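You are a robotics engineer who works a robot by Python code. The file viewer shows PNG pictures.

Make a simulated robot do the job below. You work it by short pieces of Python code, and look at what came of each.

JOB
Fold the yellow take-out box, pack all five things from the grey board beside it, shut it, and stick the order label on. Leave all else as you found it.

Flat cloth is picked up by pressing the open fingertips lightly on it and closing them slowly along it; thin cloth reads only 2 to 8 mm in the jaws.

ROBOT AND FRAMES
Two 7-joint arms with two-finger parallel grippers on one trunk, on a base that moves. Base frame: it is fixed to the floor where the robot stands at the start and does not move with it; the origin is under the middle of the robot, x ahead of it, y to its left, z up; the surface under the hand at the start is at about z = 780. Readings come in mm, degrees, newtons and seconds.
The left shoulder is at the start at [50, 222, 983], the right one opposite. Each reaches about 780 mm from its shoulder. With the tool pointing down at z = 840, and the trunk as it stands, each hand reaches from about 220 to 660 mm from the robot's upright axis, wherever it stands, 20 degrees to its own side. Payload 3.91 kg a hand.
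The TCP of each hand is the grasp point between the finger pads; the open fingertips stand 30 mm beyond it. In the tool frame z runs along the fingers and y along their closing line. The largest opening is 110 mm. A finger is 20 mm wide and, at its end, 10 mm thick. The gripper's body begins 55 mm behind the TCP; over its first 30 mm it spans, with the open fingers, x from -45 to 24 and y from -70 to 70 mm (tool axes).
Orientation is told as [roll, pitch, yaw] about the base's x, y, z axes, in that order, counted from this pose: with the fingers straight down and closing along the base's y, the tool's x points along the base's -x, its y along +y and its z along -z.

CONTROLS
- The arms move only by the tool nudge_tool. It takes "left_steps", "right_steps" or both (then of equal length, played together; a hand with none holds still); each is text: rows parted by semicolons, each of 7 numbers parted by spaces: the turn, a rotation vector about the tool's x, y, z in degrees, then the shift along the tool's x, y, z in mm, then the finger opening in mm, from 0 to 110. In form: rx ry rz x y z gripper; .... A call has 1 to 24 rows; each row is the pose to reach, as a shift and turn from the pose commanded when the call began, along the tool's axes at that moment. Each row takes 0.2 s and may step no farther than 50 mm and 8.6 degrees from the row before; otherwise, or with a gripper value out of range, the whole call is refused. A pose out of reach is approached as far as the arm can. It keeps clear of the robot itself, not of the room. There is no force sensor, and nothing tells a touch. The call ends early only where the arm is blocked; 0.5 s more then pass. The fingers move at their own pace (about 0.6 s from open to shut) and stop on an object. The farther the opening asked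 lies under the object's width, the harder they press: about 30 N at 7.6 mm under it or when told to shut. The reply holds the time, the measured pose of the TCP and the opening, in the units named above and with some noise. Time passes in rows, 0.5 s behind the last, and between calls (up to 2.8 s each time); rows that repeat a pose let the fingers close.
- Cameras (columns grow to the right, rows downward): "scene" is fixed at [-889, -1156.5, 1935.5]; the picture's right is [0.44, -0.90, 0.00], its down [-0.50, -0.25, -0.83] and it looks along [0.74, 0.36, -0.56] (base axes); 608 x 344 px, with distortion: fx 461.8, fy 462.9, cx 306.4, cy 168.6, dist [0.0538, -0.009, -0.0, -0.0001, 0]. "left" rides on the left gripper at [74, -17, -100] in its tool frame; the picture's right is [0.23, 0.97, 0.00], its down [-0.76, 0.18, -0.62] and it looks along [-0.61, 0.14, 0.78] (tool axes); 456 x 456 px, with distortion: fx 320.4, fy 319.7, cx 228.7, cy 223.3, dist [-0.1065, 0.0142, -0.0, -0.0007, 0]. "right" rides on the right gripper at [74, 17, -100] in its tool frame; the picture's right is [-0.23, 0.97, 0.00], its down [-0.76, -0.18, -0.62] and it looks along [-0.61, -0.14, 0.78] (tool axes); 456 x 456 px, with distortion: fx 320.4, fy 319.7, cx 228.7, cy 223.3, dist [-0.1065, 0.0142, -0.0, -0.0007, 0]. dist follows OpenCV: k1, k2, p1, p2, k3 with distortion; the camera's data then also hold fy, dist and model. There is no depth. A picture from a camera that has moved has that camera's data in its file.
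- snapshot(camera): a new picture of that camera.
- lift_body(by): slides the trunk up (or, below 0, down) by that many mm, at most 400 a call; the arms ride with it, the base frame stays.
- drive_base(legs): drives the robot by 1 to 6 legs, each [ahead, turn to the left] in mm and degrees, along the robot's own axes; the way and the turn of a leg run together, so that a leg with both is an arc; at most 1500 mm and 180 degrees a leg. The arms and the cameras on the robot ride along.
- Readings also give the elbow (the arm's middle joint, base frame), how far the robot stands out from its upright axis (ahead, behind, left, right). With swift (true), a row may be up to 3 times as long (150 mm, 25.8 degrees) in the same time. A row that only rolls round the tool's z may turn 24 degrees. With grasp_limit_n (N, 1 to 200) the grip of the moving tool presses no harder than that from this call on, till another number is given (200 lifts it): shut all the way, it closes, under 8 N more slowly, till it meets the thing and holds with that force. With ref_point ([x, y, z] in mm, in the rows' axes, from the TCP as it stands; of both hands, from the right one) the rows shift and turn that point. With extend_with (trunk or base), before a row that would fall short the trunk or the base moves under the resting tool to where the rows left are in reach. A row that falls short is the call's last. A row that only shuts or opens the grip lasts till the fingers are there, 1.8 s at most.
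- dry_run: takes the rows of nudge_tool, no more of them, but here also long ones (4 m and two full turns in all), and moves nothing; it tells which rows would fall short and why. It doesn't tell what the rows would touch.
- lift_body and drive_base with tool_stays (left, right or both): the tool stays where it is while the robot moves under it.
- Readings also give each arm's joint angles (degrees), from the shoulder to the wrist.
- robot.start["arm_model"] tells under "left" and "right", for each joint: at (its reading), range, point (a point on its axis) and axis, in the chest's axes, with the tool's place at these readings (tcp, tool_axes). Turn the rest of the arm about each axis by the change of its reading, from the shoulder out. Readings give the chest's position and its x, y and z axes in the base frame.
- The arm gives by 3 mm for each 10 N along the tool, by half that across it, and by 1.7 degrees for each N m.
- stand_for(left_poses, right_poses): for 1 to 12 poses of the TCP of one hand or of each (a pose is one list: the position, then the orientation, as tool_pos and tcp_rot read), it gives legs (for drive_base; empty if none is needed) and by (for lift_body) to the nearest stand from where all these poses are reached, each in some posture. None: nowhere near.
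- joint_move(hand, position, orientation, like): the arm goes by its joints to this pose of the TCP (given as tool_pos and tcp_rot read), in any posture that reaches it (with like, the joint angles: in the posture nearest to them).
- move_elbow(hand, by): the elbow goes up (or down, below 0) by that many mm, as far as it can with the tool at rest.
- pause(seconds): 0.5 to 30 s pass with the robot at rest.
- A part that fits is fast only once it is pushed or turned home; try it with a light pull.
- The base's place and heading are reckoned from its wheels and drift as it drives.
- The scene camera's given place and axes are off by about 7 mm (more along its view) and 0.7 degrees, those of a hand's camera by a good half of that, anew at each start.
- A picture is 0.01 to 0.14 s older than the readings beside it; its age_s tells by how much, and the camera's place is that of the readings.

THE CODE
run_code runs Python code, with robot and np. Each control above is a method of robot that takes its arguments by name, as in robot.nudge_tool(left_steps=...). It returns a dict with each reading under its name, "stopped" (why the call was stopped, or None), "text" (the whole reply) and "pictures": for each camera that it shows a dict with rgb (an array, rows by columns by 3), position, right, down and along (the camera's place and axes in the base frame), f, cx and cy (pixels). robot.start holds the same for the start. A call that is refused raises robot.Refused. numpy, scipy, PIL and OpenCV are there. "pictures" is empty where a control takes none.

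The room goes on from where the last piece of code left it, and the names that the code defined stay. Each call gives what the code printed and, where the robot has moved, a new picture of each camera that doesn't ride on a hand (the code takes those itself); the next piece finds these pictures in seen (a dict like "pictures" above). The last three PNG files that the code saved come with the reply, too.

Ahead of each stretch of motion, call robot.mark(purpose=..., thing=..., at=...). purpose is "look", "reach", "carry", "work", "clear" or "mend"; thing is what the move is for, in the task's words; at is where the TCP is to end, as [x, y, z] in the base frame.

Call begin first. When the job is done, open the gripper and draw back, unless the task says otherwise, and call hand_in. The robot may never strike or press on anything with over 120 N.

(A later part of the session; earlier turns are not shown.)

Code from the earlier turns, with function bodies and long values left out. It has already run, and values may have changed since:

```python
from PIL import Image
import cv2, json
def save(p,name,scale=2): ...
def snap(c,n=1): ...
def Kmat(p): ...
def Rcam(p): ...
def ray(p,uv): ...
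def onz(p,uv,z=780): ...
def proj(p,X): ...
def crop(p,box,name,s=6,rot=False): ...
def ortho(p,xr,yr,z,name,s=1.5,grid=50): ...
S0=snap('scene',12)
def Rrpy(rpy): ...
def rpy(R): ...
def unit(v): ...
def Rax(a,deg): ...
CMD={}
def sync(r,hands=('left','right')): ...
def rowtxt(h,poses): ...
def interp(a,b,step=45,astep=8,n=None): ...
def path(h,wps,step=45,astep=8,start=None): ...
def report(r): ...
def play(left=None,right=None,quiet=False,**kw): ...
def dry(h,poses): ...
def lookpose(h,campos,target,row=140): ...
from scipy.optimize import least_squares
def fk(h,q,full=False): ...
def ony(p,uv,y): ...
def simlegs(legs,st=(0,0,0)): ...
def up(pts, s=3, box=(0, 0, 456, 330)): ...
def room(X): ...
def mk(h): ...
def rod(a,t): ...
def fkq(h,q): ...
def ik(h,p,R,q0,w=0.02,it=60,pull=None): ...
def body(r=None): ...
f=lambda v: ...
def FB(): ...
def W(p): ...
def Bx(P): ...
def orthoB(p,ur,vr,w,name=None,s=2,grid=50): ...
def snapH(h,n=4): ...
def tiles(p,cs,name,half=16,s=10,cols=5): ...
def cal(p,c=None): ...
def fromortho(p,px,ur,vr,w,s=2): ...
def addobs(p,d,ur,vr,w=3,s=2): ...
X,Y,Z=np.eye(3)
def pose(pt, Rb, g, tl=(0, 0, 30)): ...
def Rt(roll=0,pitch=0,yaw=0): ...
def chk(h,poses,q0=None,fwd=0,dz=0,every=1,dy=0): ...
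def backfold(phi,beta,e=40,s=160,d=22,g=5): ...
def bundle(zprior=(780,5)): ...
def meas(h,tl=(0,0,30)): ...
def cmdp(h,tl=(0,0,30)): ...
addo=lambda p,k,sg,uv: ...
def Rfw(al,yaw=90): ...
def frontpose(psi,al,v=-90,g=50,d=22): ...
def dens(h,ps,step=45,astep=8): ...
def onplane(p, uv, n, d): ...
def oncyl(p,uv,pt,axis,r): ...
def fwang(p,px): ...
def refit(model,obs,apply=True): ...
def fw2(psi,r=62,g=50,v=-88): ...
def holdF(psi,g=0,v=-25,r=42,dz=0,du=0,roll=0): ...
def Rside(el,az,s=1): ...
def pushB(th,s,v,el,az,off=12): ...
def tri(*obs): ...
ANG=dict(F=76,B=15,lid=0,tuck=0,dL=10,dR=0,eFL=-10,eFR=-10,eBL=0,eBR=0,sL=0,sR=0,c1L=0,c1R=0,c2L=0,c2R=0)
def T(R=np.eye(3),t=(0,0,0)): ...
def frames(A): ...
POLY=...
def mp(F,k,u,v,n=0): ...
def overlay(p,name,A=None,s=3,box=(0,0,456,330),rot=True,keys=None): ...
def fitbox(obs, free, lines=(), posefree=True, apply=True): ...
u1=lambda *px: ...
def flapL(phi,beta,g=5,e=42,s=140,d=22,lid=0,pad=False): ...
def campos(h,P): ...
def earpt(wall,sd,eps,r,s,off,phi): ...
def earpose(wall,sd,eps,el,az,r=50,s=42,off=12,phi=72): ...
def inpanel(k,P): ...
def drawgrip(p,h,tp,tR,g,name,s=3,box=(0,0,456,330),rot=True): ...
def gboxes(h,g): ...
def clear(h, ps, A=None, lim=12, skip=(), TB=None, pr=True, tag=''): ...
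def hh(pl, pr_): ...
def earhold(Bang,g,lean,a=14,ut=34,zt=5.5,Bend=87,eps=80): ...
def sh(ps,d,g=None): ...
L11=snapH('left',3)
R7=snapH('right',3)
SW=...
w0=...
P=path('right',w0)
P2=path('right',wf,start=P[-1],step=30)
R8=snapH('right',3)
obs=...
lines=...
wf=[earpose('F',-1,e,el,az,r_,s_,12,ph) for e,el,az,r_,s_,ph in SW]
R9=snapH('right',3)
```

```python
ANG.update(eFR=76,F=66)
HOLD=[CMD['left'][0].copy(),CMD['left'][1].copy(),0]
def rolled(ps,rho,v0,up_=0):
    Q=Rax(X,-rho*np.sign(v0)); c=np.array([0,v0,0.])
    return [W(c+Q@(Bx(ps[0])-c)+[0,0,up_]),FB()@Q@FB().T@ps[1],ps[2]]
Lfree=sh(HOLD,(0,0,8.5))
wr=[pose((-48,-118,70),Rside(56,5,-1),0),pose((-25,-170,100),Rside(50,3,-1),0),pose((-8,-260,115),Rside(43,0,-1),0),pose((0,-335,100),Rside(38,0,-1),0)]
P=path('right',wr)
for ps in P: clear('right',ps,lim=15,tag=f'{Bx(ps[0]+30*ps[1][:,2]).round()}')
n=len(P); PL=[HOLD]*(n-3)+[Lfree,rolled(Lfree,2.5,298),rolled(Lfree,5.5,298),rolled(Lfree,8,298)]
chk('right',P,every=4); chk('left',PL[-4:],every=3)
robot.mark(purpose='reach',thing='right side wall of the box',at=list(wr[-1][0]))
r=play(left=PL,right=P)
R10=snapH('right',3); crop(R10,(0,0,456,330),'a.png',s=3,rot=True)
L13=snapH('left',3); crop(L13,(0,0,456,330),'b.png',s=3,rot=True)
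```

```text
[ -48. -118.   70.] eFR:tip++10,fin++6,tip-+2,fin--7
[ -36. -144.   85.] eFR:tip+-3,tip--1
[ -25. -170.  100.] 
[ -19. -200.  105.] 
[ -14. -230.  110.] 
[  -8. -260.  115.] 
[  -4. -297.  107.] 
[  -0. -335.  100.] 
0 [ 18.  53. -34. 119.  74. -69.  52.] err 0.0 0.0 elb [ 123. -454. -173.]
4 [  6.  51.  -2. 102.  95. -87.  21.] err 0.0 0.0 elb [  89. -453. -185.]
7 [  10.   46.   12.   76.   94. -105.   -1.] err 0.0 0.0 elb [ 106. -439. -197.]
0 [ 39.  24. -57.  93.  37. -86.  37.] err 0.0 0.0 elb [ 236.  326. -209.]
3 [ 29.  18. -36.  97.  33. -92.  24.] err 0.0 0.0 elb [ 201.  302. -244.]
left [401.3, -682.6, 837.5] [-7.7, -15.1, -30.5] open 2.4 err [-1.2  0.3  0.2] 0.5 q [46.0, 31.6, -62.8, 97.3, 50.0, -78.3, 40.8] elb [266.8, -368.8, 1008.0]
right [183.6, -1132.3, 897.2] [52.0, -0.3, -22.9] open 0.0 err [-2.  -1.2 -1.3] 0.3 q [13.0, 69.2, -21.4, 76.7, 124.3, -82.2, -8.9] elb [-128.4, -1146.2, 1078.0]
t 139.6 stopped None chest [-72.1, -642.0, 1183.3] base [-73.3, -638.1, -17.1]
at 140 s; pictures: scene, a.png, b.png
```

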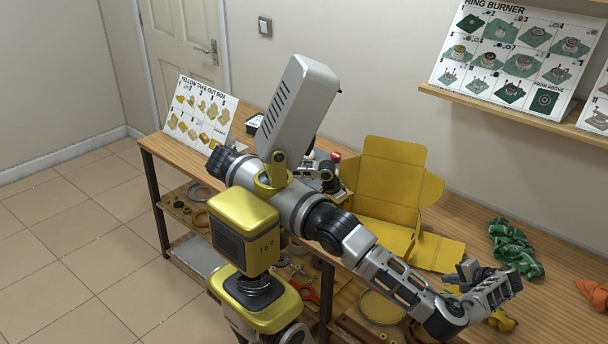

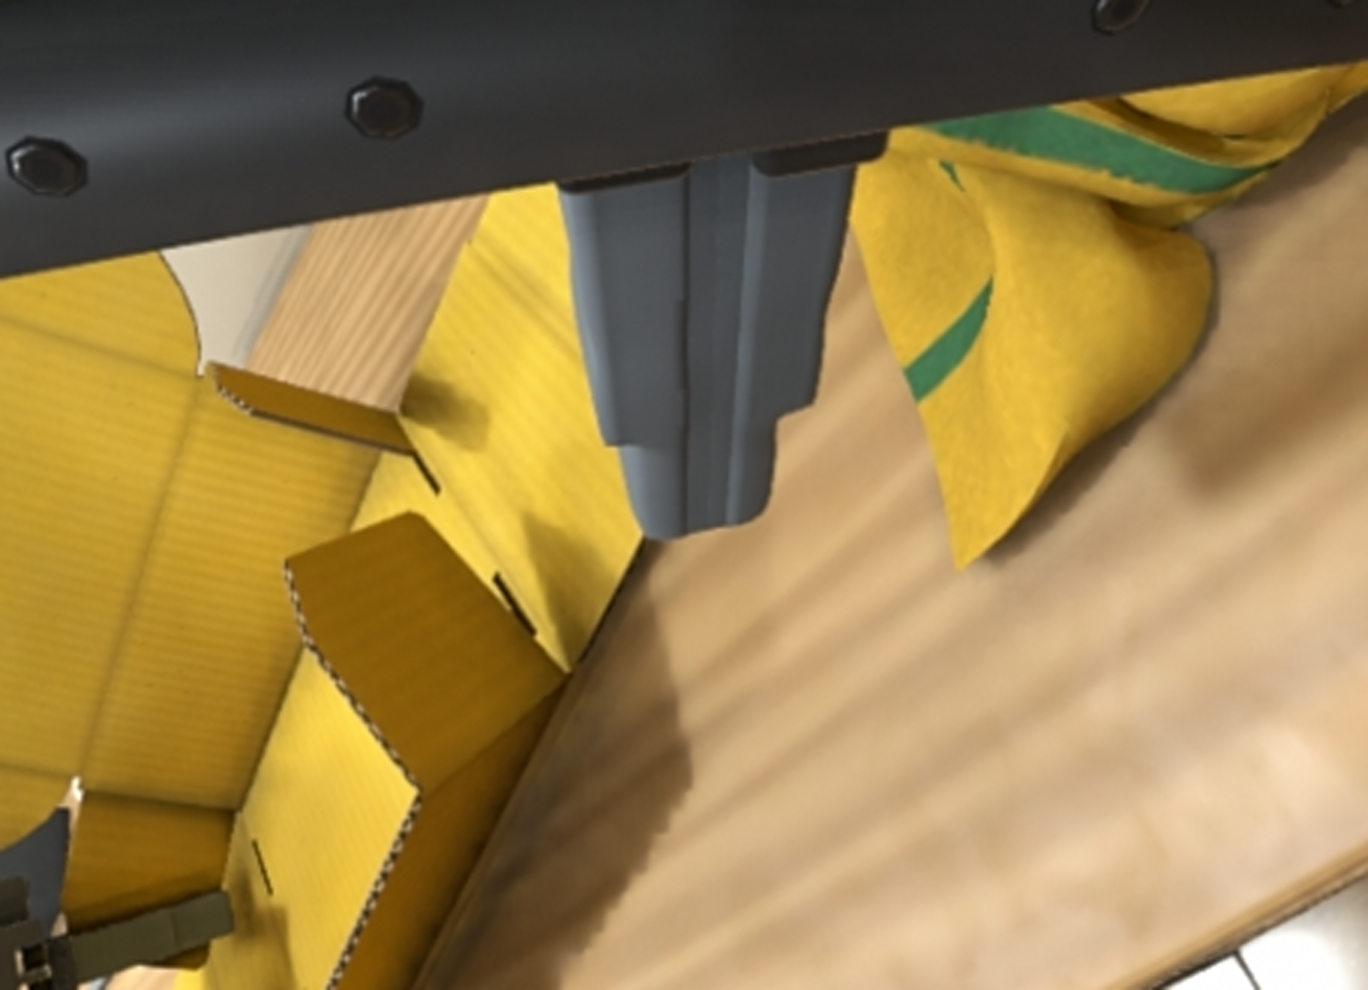

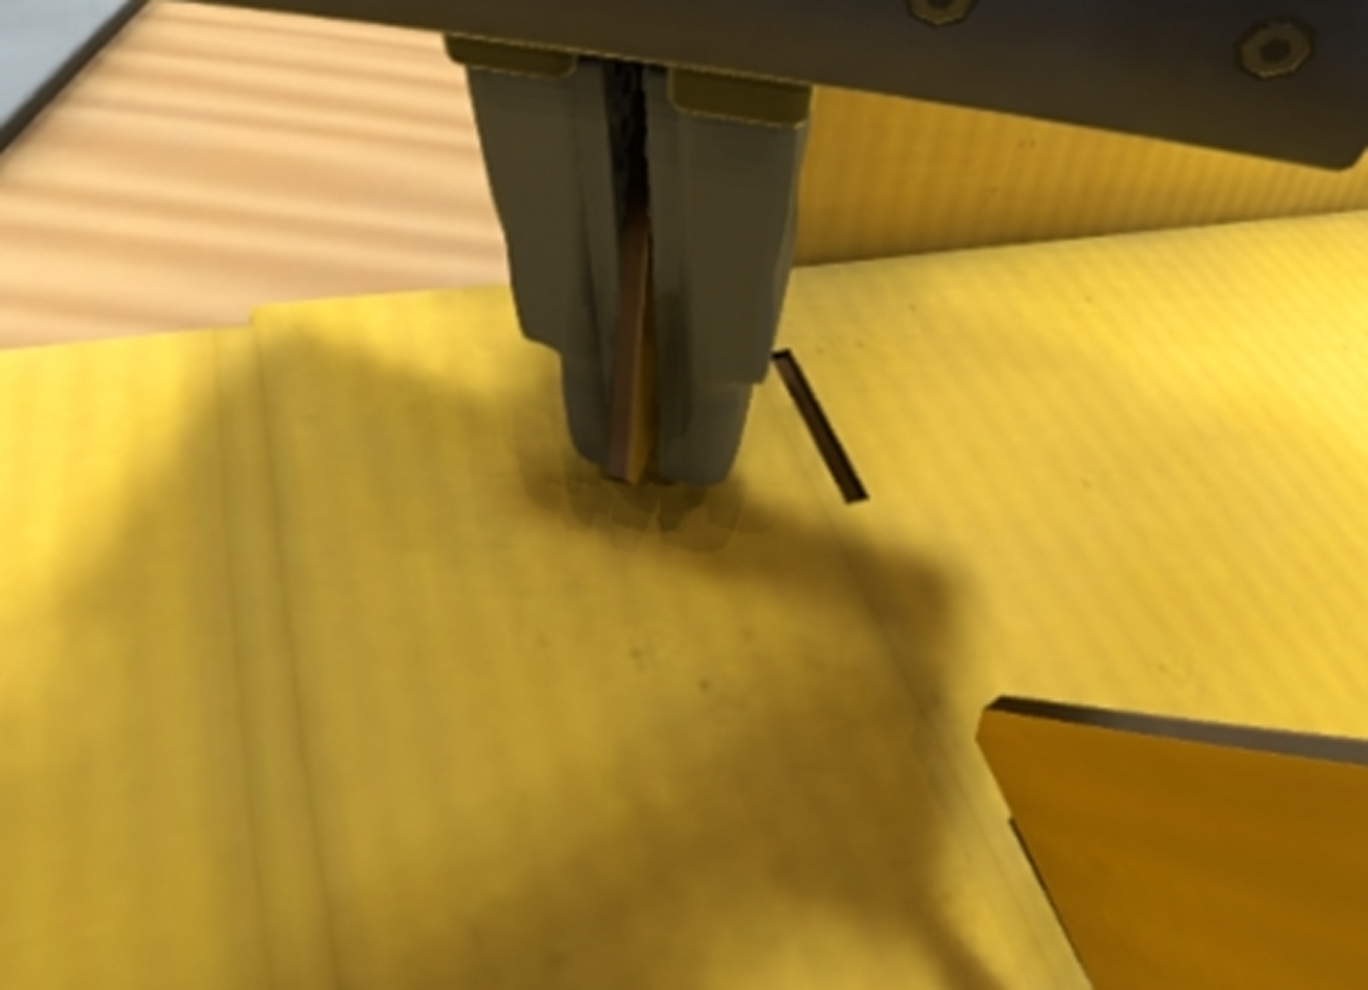

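```python
def fit6(obs,free,lines=(),x0=None):
    cc={id(o[0]):(cal(o[0]) if 'hand' in o[0] else o[0]) for o in list(obs)+list(lines)}
    def TBx(x): return T(Rax(Z,x[5])@Rax(Y,x[4])@Rax(X,x[3]),x[:3])
    def res(x):
        A=dict(ANG); A.update(zip(free,x[6:])); F=frames(A); M=TBx(x); out=[]
        wp=lambda k,m: W((M@np.r_[mp(F,k,*m),1])[:3])
        for p,uv,k,m in obs:
            c=cc[id(p)]; d=ray(c,uv)[0]; e=wp(k,m)-c['position']; out+=list(e-(e@d)*d)
        for p,uv,k,m1,m2 in lines:
            c=cc[id(p)]; d=ray(c,uv)[0]; a,b=wp(k,m1),wp(k,m2); out.append((a-c['position'])@unit(np.cross(d,b-a)))
        return np.r_[out,x[:6]*0.003,(x[6:]-[ANG[k] for k in free])*0.005]
    s=least_squares(res,np.r_[np.zeros(6) if x0 is None else x0,[ANG[k] for k in free]]); x=s.x; sd=np.sqrt(np.diag(np.linalg.inv(s.jac.T@s.jac)))
    print('pose',x[:6].round(1),'sd',sd[:6].round(1),{k:(round(float(v),1),round(float(e),1)) for k,v,e in zip(free,x[6:],sd[6:])},'max res',np.abs(s.fun).max().round(1))
    return TBx(x),dict(ANG,**dict(zip(free,x[6:])))
def overlay(p,name,A=None,s=3,box=(0,0,456,330),rot=True,keys=None,TB=None):
    A=A or ANG; F=frames(A); c=cal(p) if 'hand' in p else p
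    if TB is not None: F={k:TB@v for k,v in F.items()}
    a=cv2.resize(np.clip(p['rgb'],0,255).astype(np.uint8)[box[1]:box[3],box[0]:box[2]],None,fx=s,fy=s,interpolation=cv2.INTER_CUBIC)
    for k,pl in POLY.items():
        if keys and k not in keys: continue
        pts=np.array([mp(F,k,u,v) for u,v in pl+pl[:1]]); pts=np.vstack([np.linspace(pts[i],pts[i+1],12) for i in range(len(pl))])
        uv=proj(c,W(pts)); q=(uv-box[:2]+.5)*s
        for i in range(len(q)-1):
            if uv[i,0]>-900 and uv[i+1,0]>-900: cv2.line(a,tuple(q[i].astype(int)),tuple(q[i+1].astype(int)),(0,0,255),1,cv2.LINE_AA)
    Image.fromarray(np.ascontiguousarray(a[::-1,::-1] if rot else a)).save(name)
obs=[(L13,u1(781,352),'base',(59.5,122.5,1.5)),(L13,u1(857,499),'base',(26.5,122.5,1.5)),(L13,u1(252,307),'sL',(82,211,1.5)),
(R10,u1(437,492),'base',(26.5,-122.5,1.5)),(R10,u1(497,573),'base',(-26.5,-122.5,1.5)),(R10,u1(533,634),'base',(-59.5,-122.5,1.5)),(R10,u1(570,673),'base',(-81.5,-128,0)),(R10,u1(400,413),'base',(81.5,-128,1.5)),
(R10,u1(254,841),'base',(59.5,122.5,1.5)),(R10,u1(271,893),'base',(26.5,122.5,1.5)),(R10,u1(471,241),'sR',(82,-211,1.5)),(R10,u1(417,792),'F',(-162.5,-127,0)),(R10,u1(288,562),'eFR',(-145,-201.5,0)),(R10,u1(201,374),'B',(164,-117,1.5)),(R10,u1(80,780),'B',(164,117,1.5)),(R10,u1(250,412),'eBR',(145,-201.5,0))]
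lines=[(L13,u1(1360,212),'base',(81.5,100,1.5),(81.5,-100,1.5)),(R10,u1(640,543),'sR',(-82,-128,0),(-82,-211,0))]
TB,A6=fit6(obs,['F','eFR','B','sR','eBR'],lines,x0=[0,0,30,-8,0,15])
F6=frames(A6)
for k,m in (('c2R',(75,-298)),('c2R',(0,-298)),('c2R',(-75,-298)),('base',(81.5,128)),('base',(-81.5,128)),('base',(81.5,-128)),('base',(-81.5,-128)),('c2L',(75,298)),('c2L',(-75,298))): print(k,m,(TB@np.r_[mp(F6,k,*m),1])[:3].round())
overlay(R10,'a.png',A=A6,TB=TB)
S=snap('scene',4); overlay(S,'b.png',s=5,box=(300,110,560,330),rot=False,A=A6,TB=TB)
```

```text
pose [ 57.1 -24.1  15.9  -1.5  -7.2  24.9] sd [0.4 0.5 0.4 0.2 0.3 0.1] {'F': (62.6, 1.0), 'eFR': (77.5, 1.4), 'B': (71.3, 0.6), 'sR': (-1.0, 0.9), 'eBR': (75.5, 0.9)} max res 1.6
c2R (75, -298) [ 249. -263.   31.]
c2R (0, -298) [ 182. -295.   22.]
c2R (-75, -298) [ 114. -326.   13.]
base (81.5, 128) [ 77. 126.  24.]
base (-81.5, 128) [-70.  58.   4.]
base (81.5, -128) [ 184. -106.   31.]
base (-81.5, -128) [  37. -174.   10.]
c2L (75, 298) [  0. 278.  19.]
c2L (-75, 298) [-135.  215.    0.]
at 140 s; pictures: a.png, b.png
```

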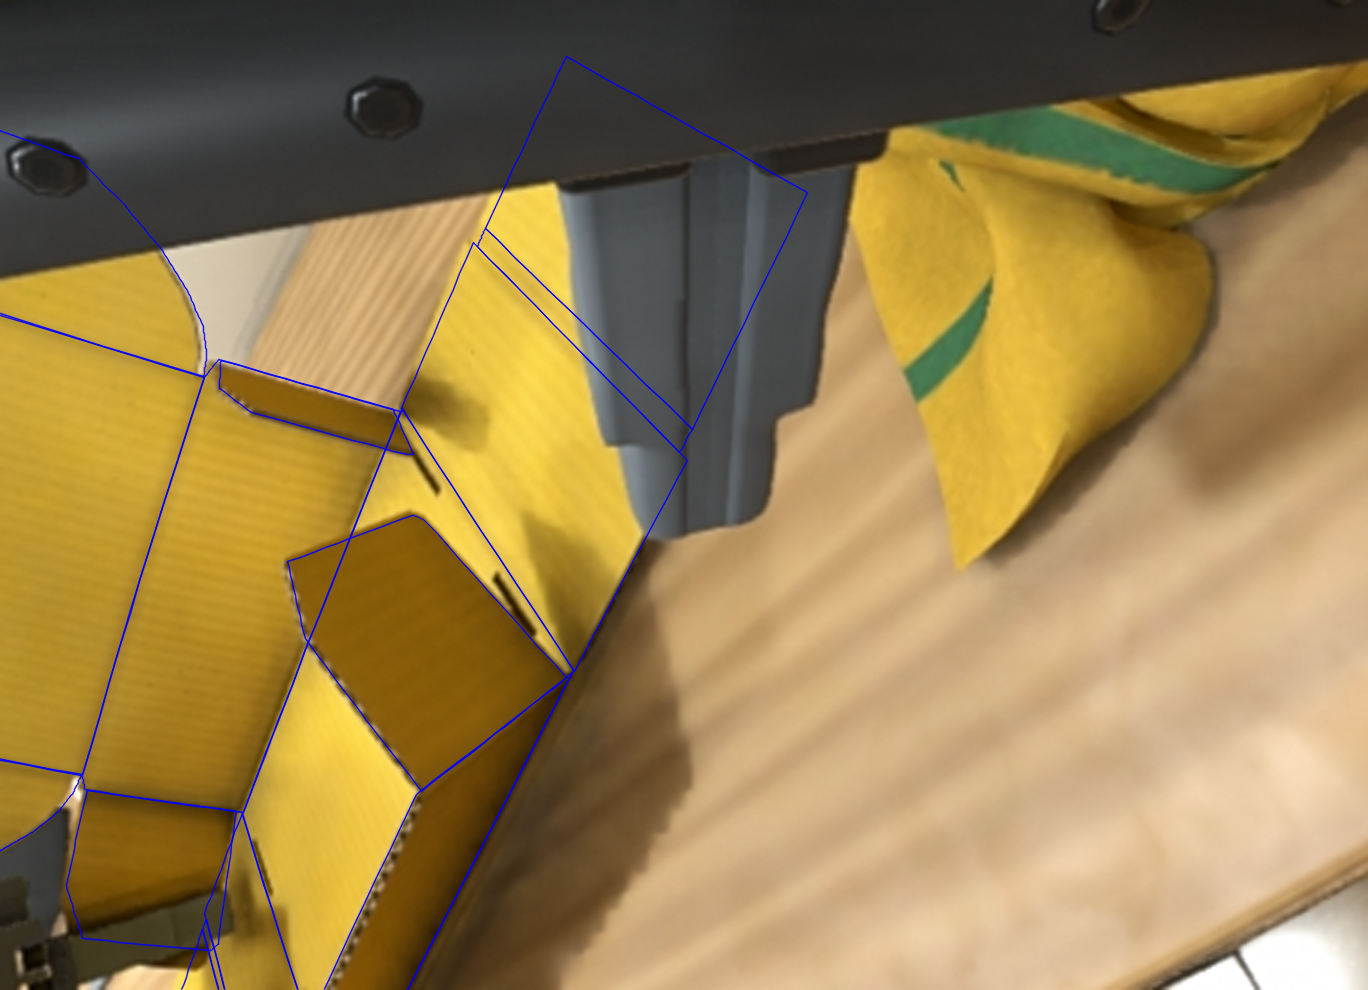

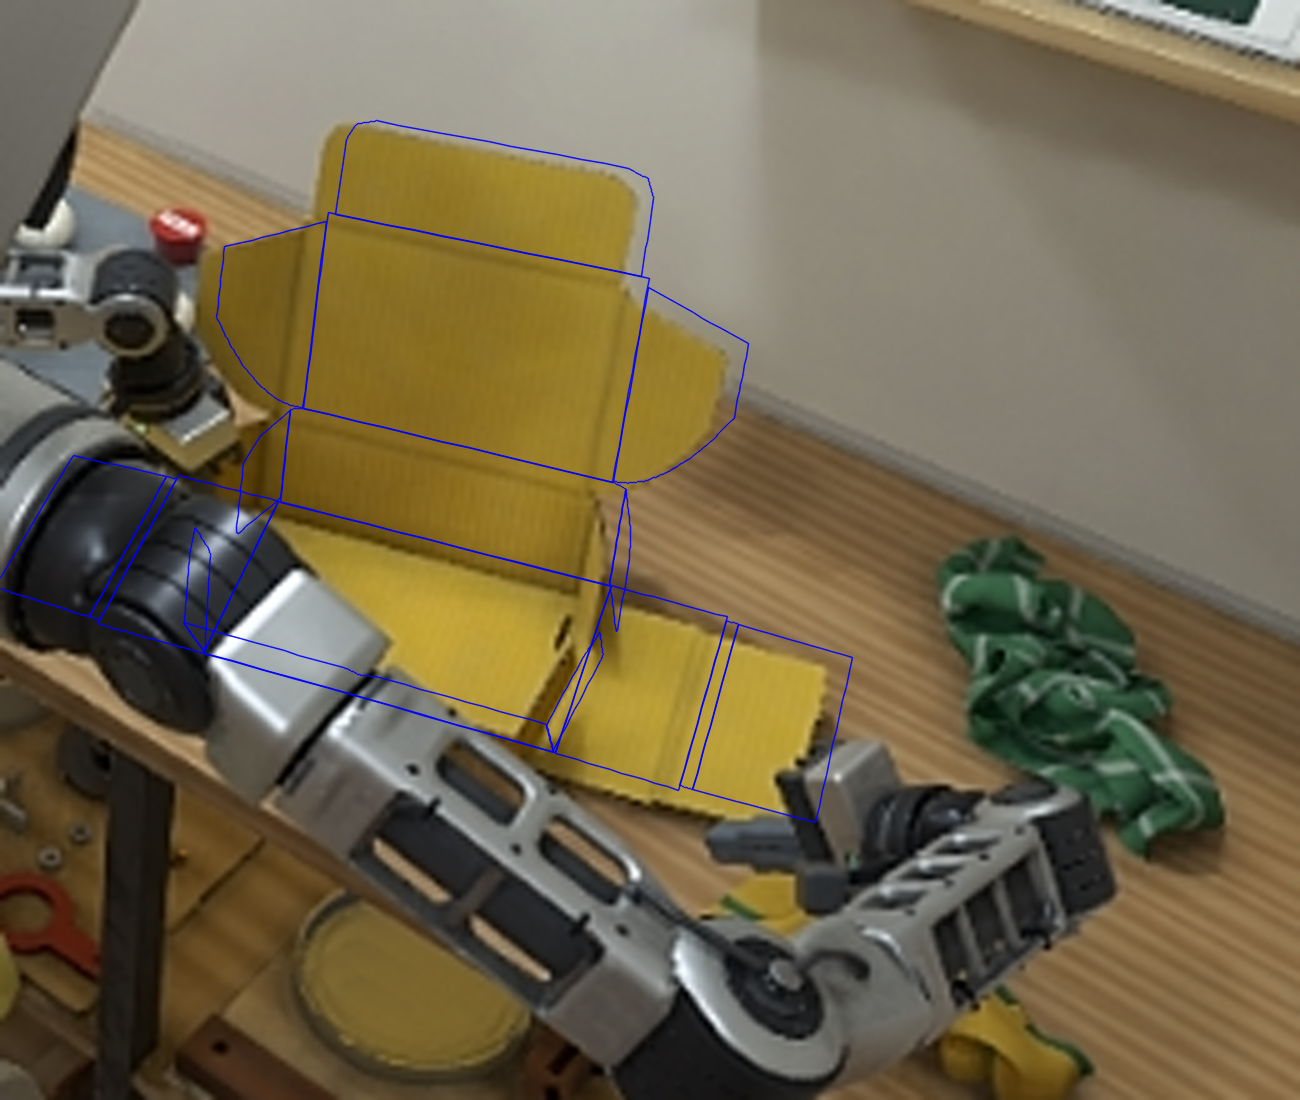

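```python
def P2T(ps): return T(FB().T@ps[1],Bx(ps[0]))
def T2P(M,g): return [W(M[:3,3]),FB()@M[:3,:3],g]
E0=frames(dict(ANG,B=83.5,eBL=81))['eBL']
GE=np.linalg.inv(E0)@P2T(Lfree)     # hand in the ear's frame
def lefthand(yaw,pitch,roll,eps,hz,hxy=(75,126.5),B=83.5):
    R=Rax(Z,yaw)@Rax(Y,pitch)@Rax(X,roll); hp=np.array([81.5,126.5,1.5])
    TBm=T(R,np.array([hxy[0],hxy[1],hz])-R@hp)
    return T2P(TBm@frames(dict(ANG,B=B,eBL=eps))['eBL']@GE,0),TBm
Lt,TBt=lefthand(7,-6.5,-9.5,66,38)
print(Bx(Lt[0]).round(),rpy(Lt[1]),rpy(CMD['left'][1]))
_,TBa=lefthand(7,-6.5,-6,66,38)
Fa=frames(dict(ANG,B=83.5,eBL=66))
for k,m in (('c2R',(75,-298)),('c2R',(0,-298)),('c2R',(-75,-298)),('base',(-81.5,128)),('c2L',(75,298)),('c2L',(-75,298))): print(k,m,(TBa@np.r_[mp(Fa,k,*m),1])[:3].round())
clear('left',Lt,dict(B=83.5,eBL=66),TB=TBa)
PL=path('left',[Lt],step=6,astep=3); print(len(PL)); chk('left',PL,every=9)
Rs=pose((45,-345,85),Rax(Z,7)@Rside(38,0,-1),0)
robot.mark(purpose='mend',thing='box blank, swung in the left hand',at=list(Lt[0]))
r=play(left=PL,right=interp(CMD['right'],Rs,n=len(PL)))
R11=snapH('right',3); crop(R11,(0,0,456,330),'a.png',s=3,rot=True)
L14=snapH('left',3); crop(L14,(0,0,456,330),'b.png',s=3,rot=True)
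```

```text
[ 17. 146.  61.] [ -8.20261261 -24.19822847 -38.24809622] [ -8.17638481 -15.18282001 -30.32390711]
c2R (75, -298) [ 115. -294.   81.]
c2R (0, -298) [  41. -303.   73.]
c2R (-75, -298) [ -33. -312.   64.]
base (-81.5, 128) [-86. 108.  19.]
c2L (75, 298) [ 50. 295.  19.]
c2L (-75, 298) [-98. 277.   2.]
 base:tip++12,tip-+5 dL:body2+9 eBL:tip+-4,fin+-4,blk+-2,tip-+1,fin--1,blk--1,body+10 sL:tip+-1,tip--1
5
0 [ 38.  29. -53.  99.  44. -82.  34.] err 0.0 0.0 elb [ 225.  353. -203.]
4 [ 23.  23. -35. 104.  34. -83.  17.] err 0.0 0.0 elb [ 176.  330. -248.]
left [396.1, -673.0, 840.3] [-8.0, -23.8, -38.4] open 2.2 err [-1.1  0.2 -0.4] 0.4 q [42.4, 37.9, -62.6, 104.6, 46.9, -69.2, 34.5] elb [256.2, -333.1, 1011.0]
right [225.2, -1159.9, 883.3] [52.3, 0.0, -15.9] open 0.0 err [-0.7 -1.2 -0.2] 0.3 q [36.7, 54.8, -30.0, 51.4, 110.8, -98.8, -17.4] elb [-43.2, -1134.0, 1050.9]
t 141.2 stopped None chest [-72.2, -642.2, 1183.3] base [-73.4, -638.1, -17.1]
at 141 s; pictures: scene, a.png, b.png
```

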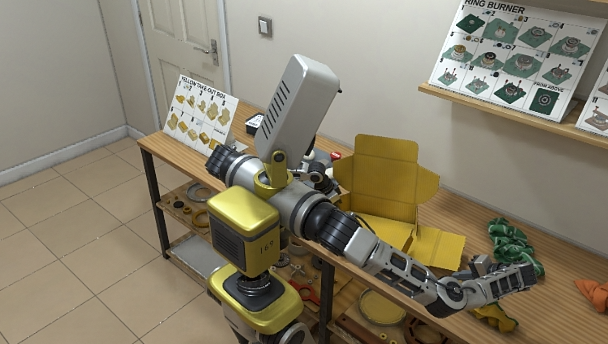

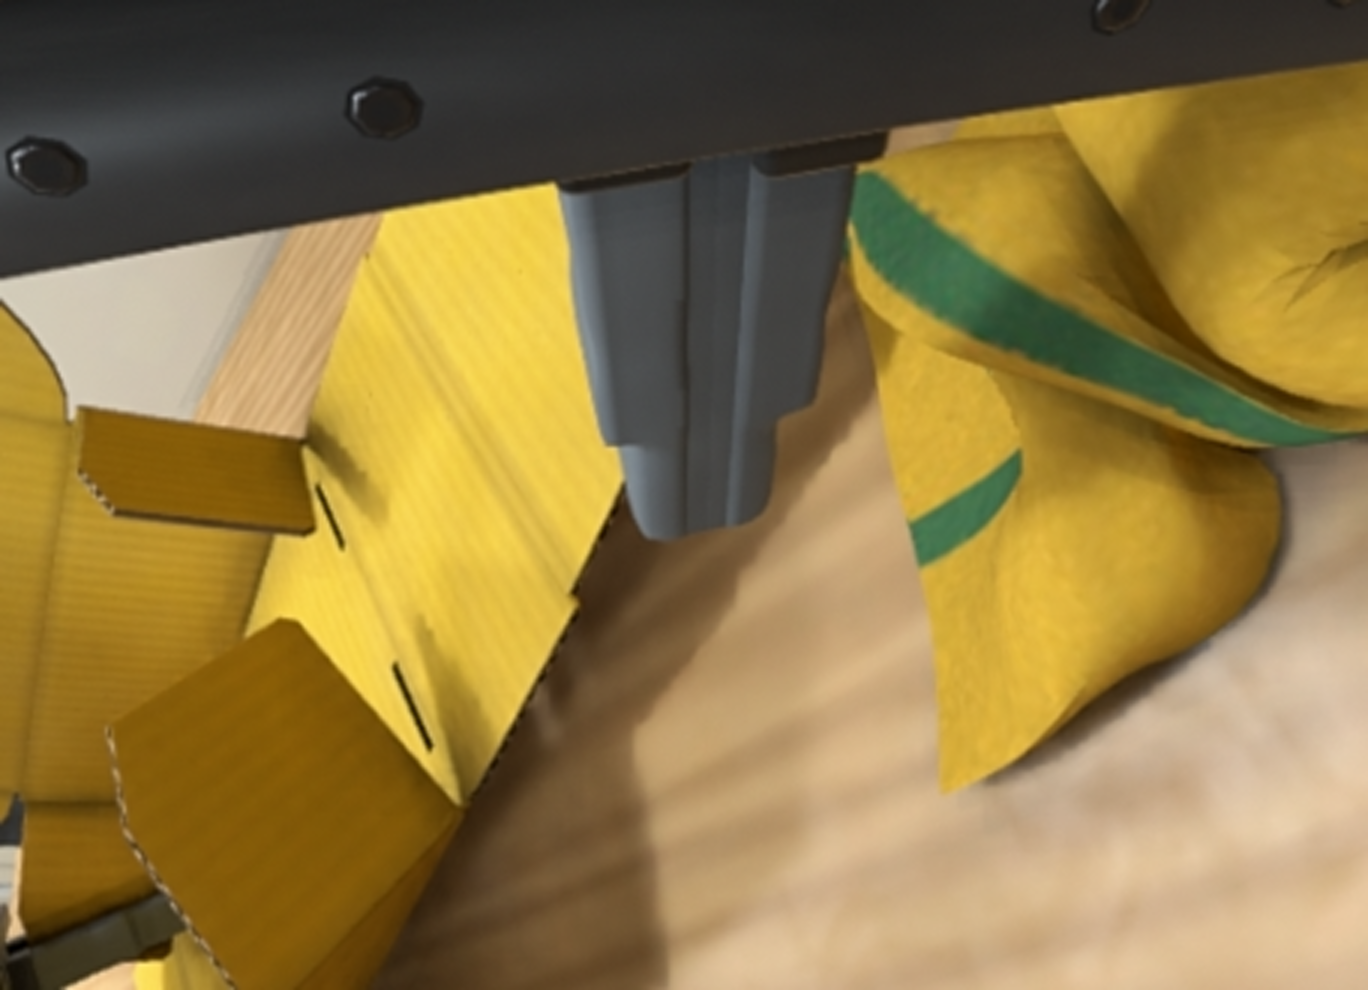

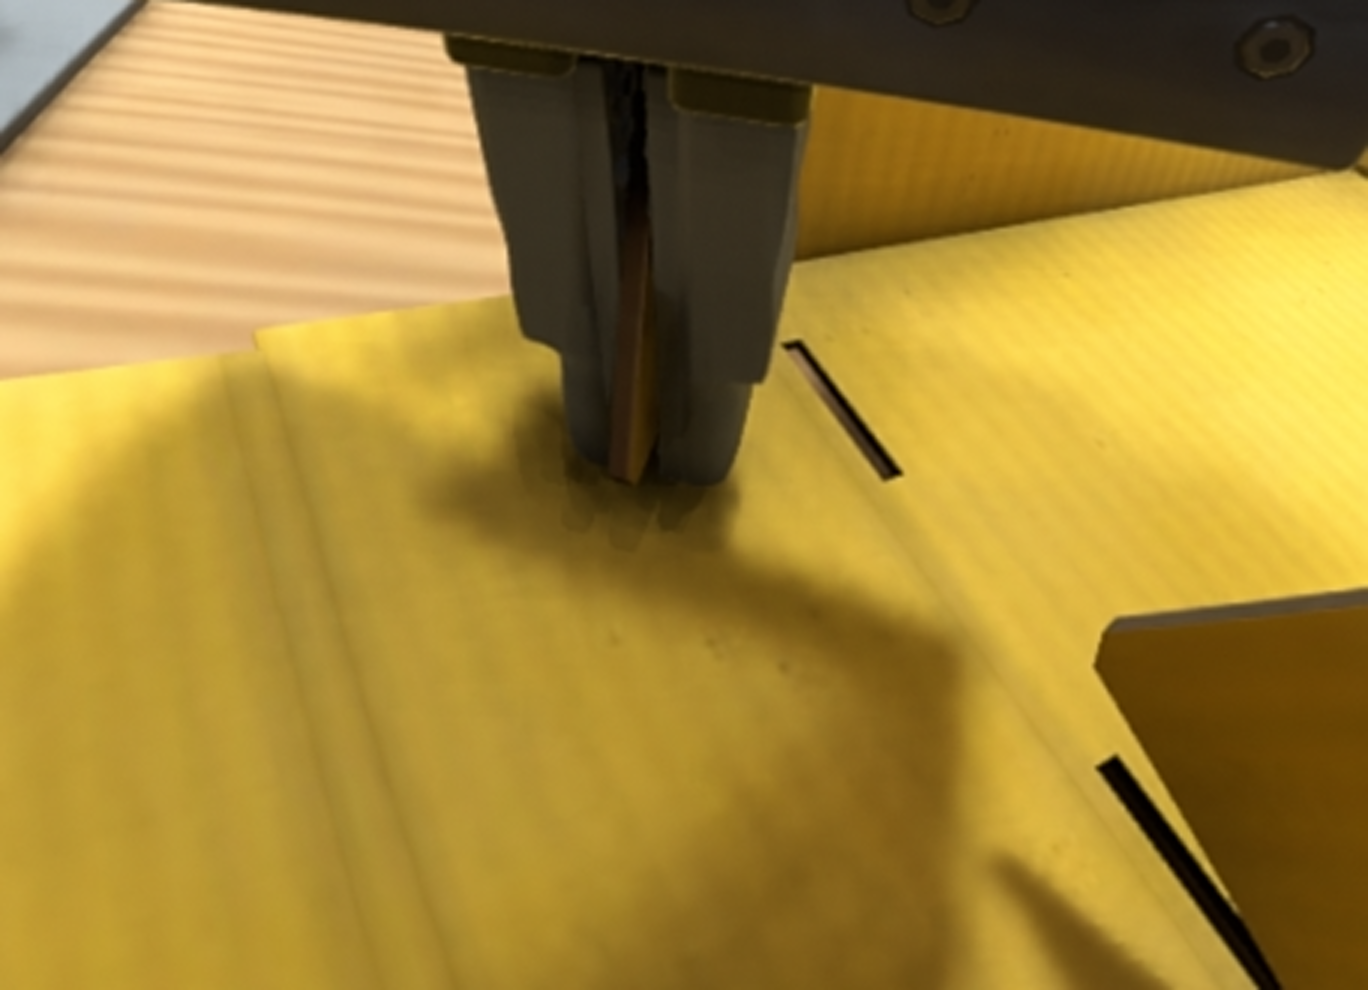

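```python
obs=[(L14,u1(792,343),'base',(59.5,122.5,1.5)),(L14,u1(893,477),'base',(26.5,122.5,1.5)),(L14,u1(1106,762),'base',(-26.5,122.5,1.5)),(L14,u1(254,331),'sL',(82,211,1.5)),
(R11,u1(319,486),'base',(59.5,-122.5,1.5)),(R11,u1(343,548),'base',(26.5,-122.5,1.5)),(R11,u1(396,663),'base',(-26.5,-122.5,1.5)),(R11,u1(431,749),'base',(-59.5,-122.5,1.5)),(R11,u1(462,805),'base',(-81.5,-128,0)),(R11,u1(306,441),'base',(81.5,-128,1.5)),
(R11,u1(367,255),'sR',(82,-211,1.5)),(R11,u1(577,597),'sR',(-82,-211,1.5)),(R11,u1(109,729),'eFR',(-145,-201.5,0)),(R11,u1(70,423),'B',(164,-117,1.5)),(R11,u1(113,513),'eBR',(145,-201.5,0))]
lines=[(L14,u1(1320,173),'base',(81.5,100,1.5),(81.5,-100,1.5))]
TB,A6=fit6(obs,['F','eFR','B','sR','eBR','sL'],lines,x0=[0,0,30,-8,0,15])
F6=frames(A6)
for k,m in (('c2R',(75,-298)),('c2R',(0,-298)),('c2R',(-75,-298)),('base',(81.5,128)),('base',(-81.5,128)),('base',(81.5,-128)),('base',(-81.5,-128)),('c2L',(75,298)),('c2L',(-75,298))): print(k,m,(TB@np.r_[mp(F6,k,*m),1])[:3].round())
for nm,a,b in (('cloth tip',(960,568),(943,793)),('stripe',(918,400),(920,567)),('stripe2',(990,283),(1020,452))):
    print(nm,Bx(tri((cal(R10),u1(*a)),(cal(R11),u1(*b)))[0] if isinstance(tri((cal(R10),u1(*a)),(cal(R11),u1(*b))),tuple) else tri((cal(R10),u1(*a)),(cal(R11),u1(*b)))).round())
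S=snap('scene',4); overlay(S,'b.png',s=5,box=(300,110,560,330),rot=False,A=A6,TB=TB)
```

```text
pose [ 46.6 -25.1  35.6  -6.1 -10.   24.4] sd [0.4 0.6 0.5 0.2 0.3 0.2] {'F': (64.7, 86.6), 'eFR': (83.6, 179.8), 'B': (74.9, 0.7), 'sR': (-1.6, 0.7), 'eBR': (76.3, 1.1), 'sL': (2.1, 1.3)} max res 1.9
c2R (75, -298) [ 232. -267.   77.]
c2R (0, -298) [ 164. -297.   64.]
c2R (-75, -298) [  97. -328.   51.]
base (81.5, 128) [ 69. 125.  38.]
base (-81.5, 128) [-77.  59.   9.]
base (81.5, -128) [ 170. -109.   65.]
base (-81.5, -128) [  23. -175.   36.]
c2L (75, 298) [ -5. 278.  25.]
c2L (-75, 298) [-139.  217.   -1.]
Traceback (most recent call last):
  File "code96", line 9, in <module>
    print(nm,Bx(tri((cal(R10),u1(*a)),(cal(R11),u1(*b)))[0] if isinstance(tri((cal(R10),u1(*a)),(cal(R11),u1(*b))),tuple) else tri((cal(R10),u1(*a)),(cal(R11),u1(*b)))).round())
             ~~^^^^^^^^^^^^^^^^^^^^^^^^^^^^^^^^^^^^^^^^^^^^^^^^^^^^^^^^^^^^^^^^^^^^^^^^^^^^^^^^^^^^^^^^^^^^^^^^^^^^^^^^^^^^^^^^^^^^^^^^^^^^^^^^^^^^^^^^^^^^^^^^^^^^^^^^^
  File "code14", line 5, in Bx
    def Bx(P): return (np.asarray(P,float)-FR['o'])@FB()
                       ~~~~~~~~~~~~~~~~~~~^~~~~~~~
ValueError: operands could not be broadcast together with shapes (4,) (3,)
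at 141 s; pictures: none, as the robot has not moved
```

```python
for nm,a,b in (('cloth tip',(960,568),(943,793)),('stripe',(918,400),(920,567)),('stripe2',(990,283),(1020,452)),('stripe fold',(935,130),(853,205)),('stripe end',(1270,170),(1330,436)),('bulge',(1205,240),(1275,470))):
    t=tri((cal(R10),u1(*a)),(cal(R11),u1(*b))); print(nm,Bx(t[:3]).round(),round(t[3],1))
S=snap('scene',4); crop(S,(400,220,560,344),'b.png',s=7); crop(S0,(400,220,560,344),'a.png',s=7)
crop(R11,(0,0,456,456),'c.png',s=2,rot=True)
```

```text
cloth tip [-488.  312. -765.] 0.5
stripe [-445.  328. -775.] 0.4
stripe2 [-421.  305. -776.] 0.0
stripe fold [-395.  295. -727.] 13.5
stripe end [-425.  238. -760.] 3.2
bulge [-426.  255. -778.] 0.5
at 141 s; pictures: b.png, a.png, c.png
```

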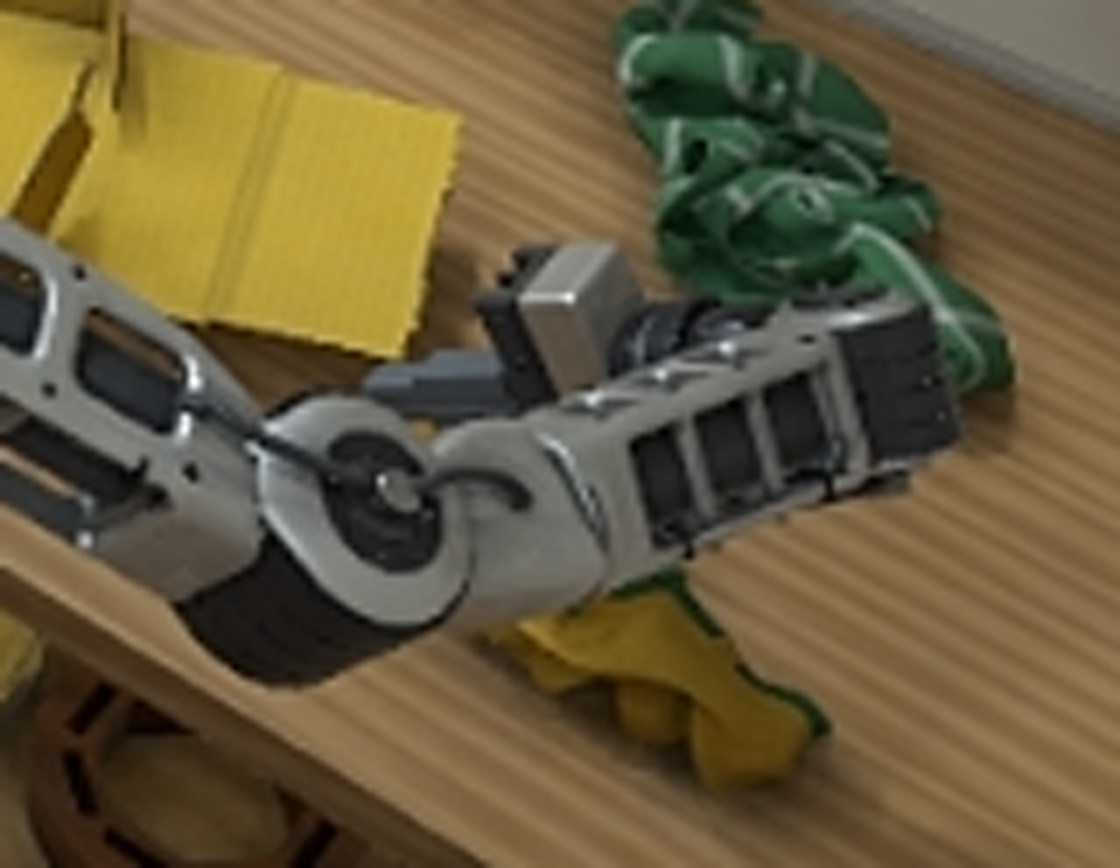

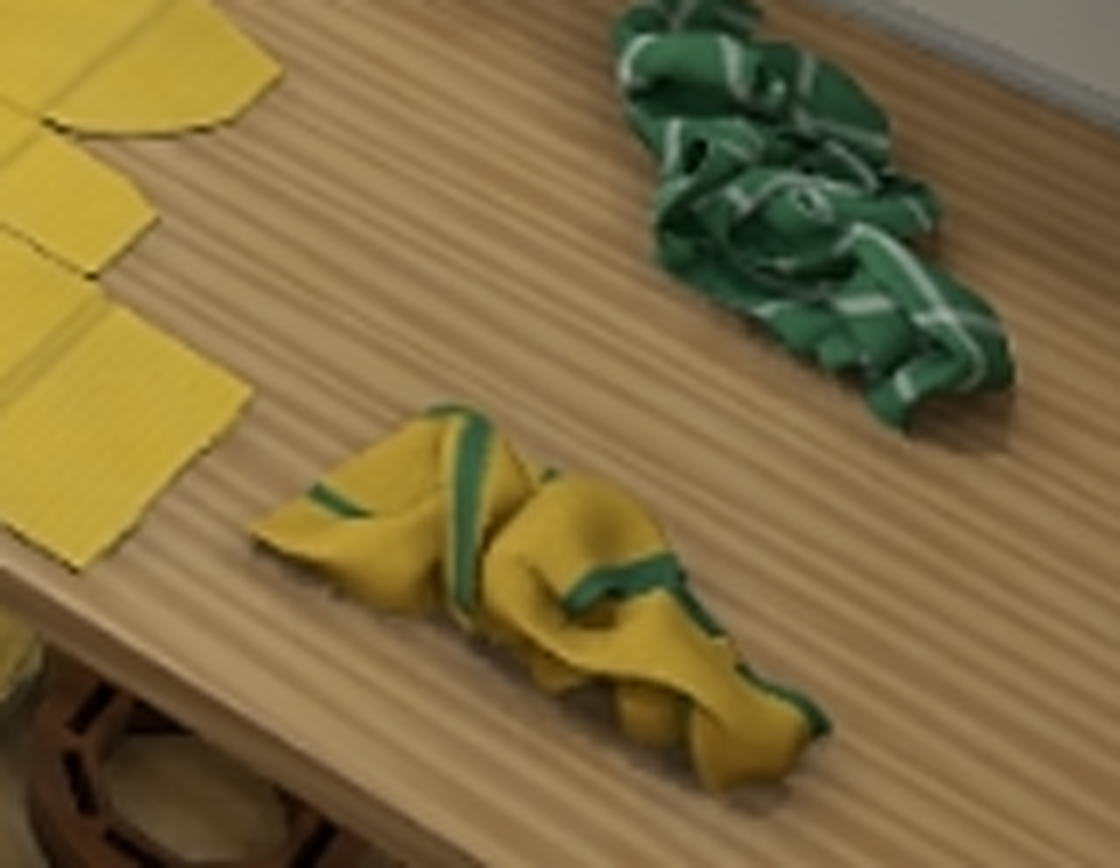

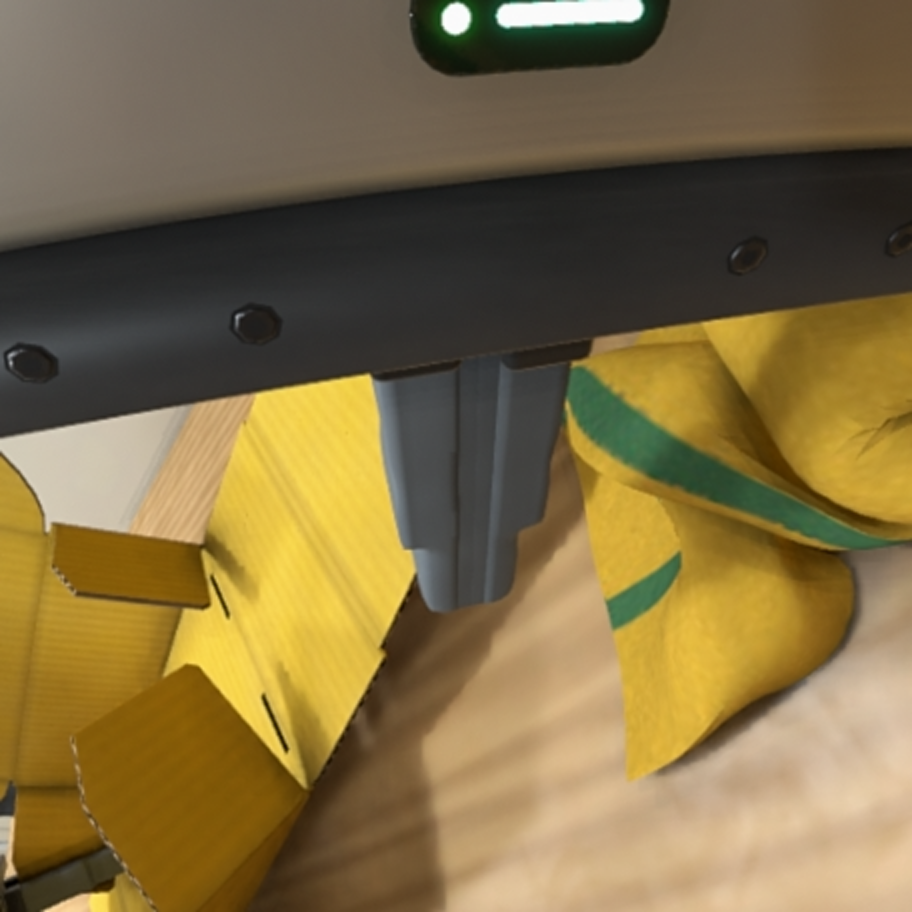

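```python
for nm,a,b in (('cloth tip',(960,568),(943,793)),('stripe',(918,400),(920,567)),('stripe2',(990,283),(1020,452)),('stripe end',(1270,170),(1330,436)),('bulge',(1205,240),(1275,470))):
    t=tri((cal(R10),u1(*a)),(cal(R11),u1(*b))); print(nm,t.round())
sp=lambda x,y: np.array([400+x/7-.5,220+y/7-.5])
print('scene tip',tri((S0,sp(250,532)),(cal(R11),u1(943,793))).round(1))
print('scene stripe',tri((S0,sp(310,495)),(cal(R11),u1(920,567))).round(1))
print('ridge',tri((S0,sp(470,412)),(cal(R11),u1(858,190))).round(1))
for nm,px in (('ridge',(470,408)),('hump',(590,478)),('green near',(660,260)),('green near2',(880,420))):
    for z in (0,40,60): print(nm,z,Bx(onz(S0,sp(*px),780+z)).round(),end='; ')
    print()
```

```text
cloth tip [  -3. -323.   15.    0.]
stripe [  42. -326.    5.    0.]
stripe2 [  56. -356.    4.    0.]
stripe end [  26. -416.   20.    3.]
bulge [  31. -400.    2.    0.]
scene tip [  -2.1 -305.6  -15.2    4.3]
scene stripe [  53.6 -303.   -34.     4.2]
ridge [ 159.4 -324.6  -29.6    8.7]
ridge 0 [[ 122. -339.    0.]]; ridge 40 [[  83. -355.   40.]]; ridge 60 [[  64. -363.   60.]]; 
hump 0 [[ 126. -398.    0.]]; hump 40 [[  88. -412.   40.]]; hump 60 [[  69. -419.   60.]]; 
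green near 0 [[ 277. -345.    0.]]; green near 40 [[ 233. -361.   40.]]; green near 60 [[ 212. -368.   60.]]; 
green near2 0 [[ 259. -466.    0.]]; green near2 40 [[ 217. -477.   40.]]; green near2 60 [[ 195. -483.   60.]]; 
at 141 s; pictures: none, as the robot has not moved
```

```python
cL=np.array([-139,217,0.]); ub=Rax(Z,24.4)@X
Qr=T(t=cL)@T(Rax(ub,-2.2))@T(t=-cL)
Lup=T2P(Qr@P2T(CMD['left']),0); TB2=Qr@TB
def entry(ub_,d,el,az,back=0,gap=4):
    e=(TB2@np.r_[mp(F6,'c2R',ub_,-301,-1.5),1])[:3]; R=Rside(el,az,-1)
    return pose(e+R[:,2]*(d-back)-R[:,1]*(15+gap),R,0)
for ub_,az in ((-20,-8),(-20,5),(-30,10),(-45,10)):
    ps=entry(ub_,32,48,az); print(ub_,az,Bx(ps[0]+30*ps[1][:,2]).round()); clear('right',ps,A6,TB=TB2); chk('right',[ps]*2,every=3)
    dry('right',path('right',[ps]))
```

```text
-20 -8 [ 146. -299.   46.]
 c2R:tip++11,fin++2
0 [ 58.  33. -29.  22.  79. -98. -25.] err 17.0 1.2 elb [ 277. -375. -119.]
1 [ 57.  31. -18.  22.  69. -99. -25.] err 17.0 1.3 elb [ 278. -370. -124.]
right hand would fall short: row 3 (row 3: the arm is stretched; short by 18.0 mm and 1.0 degrees; the last pose is in reach with the trunk moved by -50.0 mm; with extend_with the robot looks for a place from which the rows are in reach)
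-20 5 [ 147. -299.   46.]
 c2R:tip++11,fin++0
0 [ 50.  37. -24.  35.  84. -89. -10.] err 0.0 0.0 elb [ 248. -393. -144.]
1 [ 49.  34. -14.  35.  74. -92. -10.] err 0.0 0.0 elb [ 250. -384. -151.]
every row is in reach
-30 10 [ 139. -303.   44.]
 c2R:tip++11,fin+-1,fin-+12
0 [ 42.  40. -22.  46.  87. -86.  -2.] err 0.0 0.0 elb [ 219. -409. -160.]
1 [ 41.  37. -13.  46.  78. -89.  -2.] err 0.0 0.0 elb [ 222. -398. -170.]
every row is in reach
-45 10 [ 126. -309.   41.]
 c2R:tip++11,fin+-1,fin-+12
0 [ 38.  43. -21.  50.  88. -85.  -1.] err 0.0 0.0 elb [ 204. -418. -164.]
1 [ 37.  39. -12.  50.  80. -89.  -1.] err 0.0 0.0 elb [ 206. -406. -176.]
every row is in reach
at 141 s; pictures: scene
```

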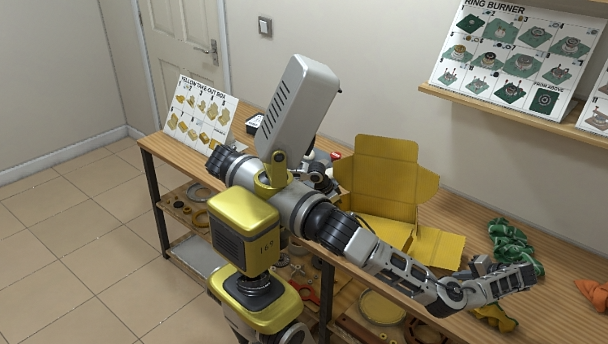

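```python
e0=entry(-25,30,48,6,back=52,gap=6); e1=entry(-25,30,48,6,gap=6)
mid=pose((95,-362,92),Rside(44,2,-1),0)
P=path('right',[mid,e0])+path('right',[e1],start=e0,step=27)
import itertools
def lowover(ps,h='right',vmax=-338):
    p=Bx(ps[0]); R=FB().T@ps[1]; z=[]
    for b in gboxes(h,ps[2]).values():
        g=np.array(list(itertools.product(*[np.linspace(x0,x1,5) for x0,x1 in b]))); q=p+g@R.T; q=q[q[:,1]<vmax]
        if len(q): z.append(q[:,2].min())
    return round(min(z)) if z else None
for ps in P: clear('right',ps,A6,TB=TB2,lim=20,tag=f'{Bx(ps[0]+30*ps[1][:,2]).round()} low {lowover(ps)}')
robot.mark(purpose='reach',thing='right side wall of the box',at=list(e1[0]))
r=play(left=path('left',[Lup],step=4),right=P[:-2])
R12=snapH('right',3); overlay(R12,'a.png',A=A6,TB=TB2)
```

```text
[  70. -353.   88.] low 81 
[  95. -362.   92.] low 85 
[ 117. -350.   88.] low 81 
[ 139. -338.   83.] low 77 c2R:tip++20
[ 141. -321.   64.] low 70 c2R:tip++6,fin++15,tip-+15,fin-+20
[ 143. -303.   45.] low 68 c2R:tip++11,fin++1,tip-+18,fin-+14
left [395.6, -670.1, 846.6] [-9.7, -25.4, -37.5] open 2.6 err [-1.5  0.6  1. ] 0.4 q [41.7, 39.4, -61.5, 105.9, 47.7, -67.2, 34.2] elb [254.3, -322.8, 1009.4]
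right [310.6, -1185.3, 885.5] [41.9, 0.0, -28.8] open 0.0 err [-1.5 -1.6 -0.3] 0.1 q [52.7, 45.4, -35.2, 37.8, 96.1, -90.5, -8.3] elb [28.4, -1116.6, 1063.9]
t 142.4 stopped None chest [-72.2, -642.2, 1183.3] base [-73.3, -638.1, -17.1]
at 142 s; pictures: scene, a.png
```

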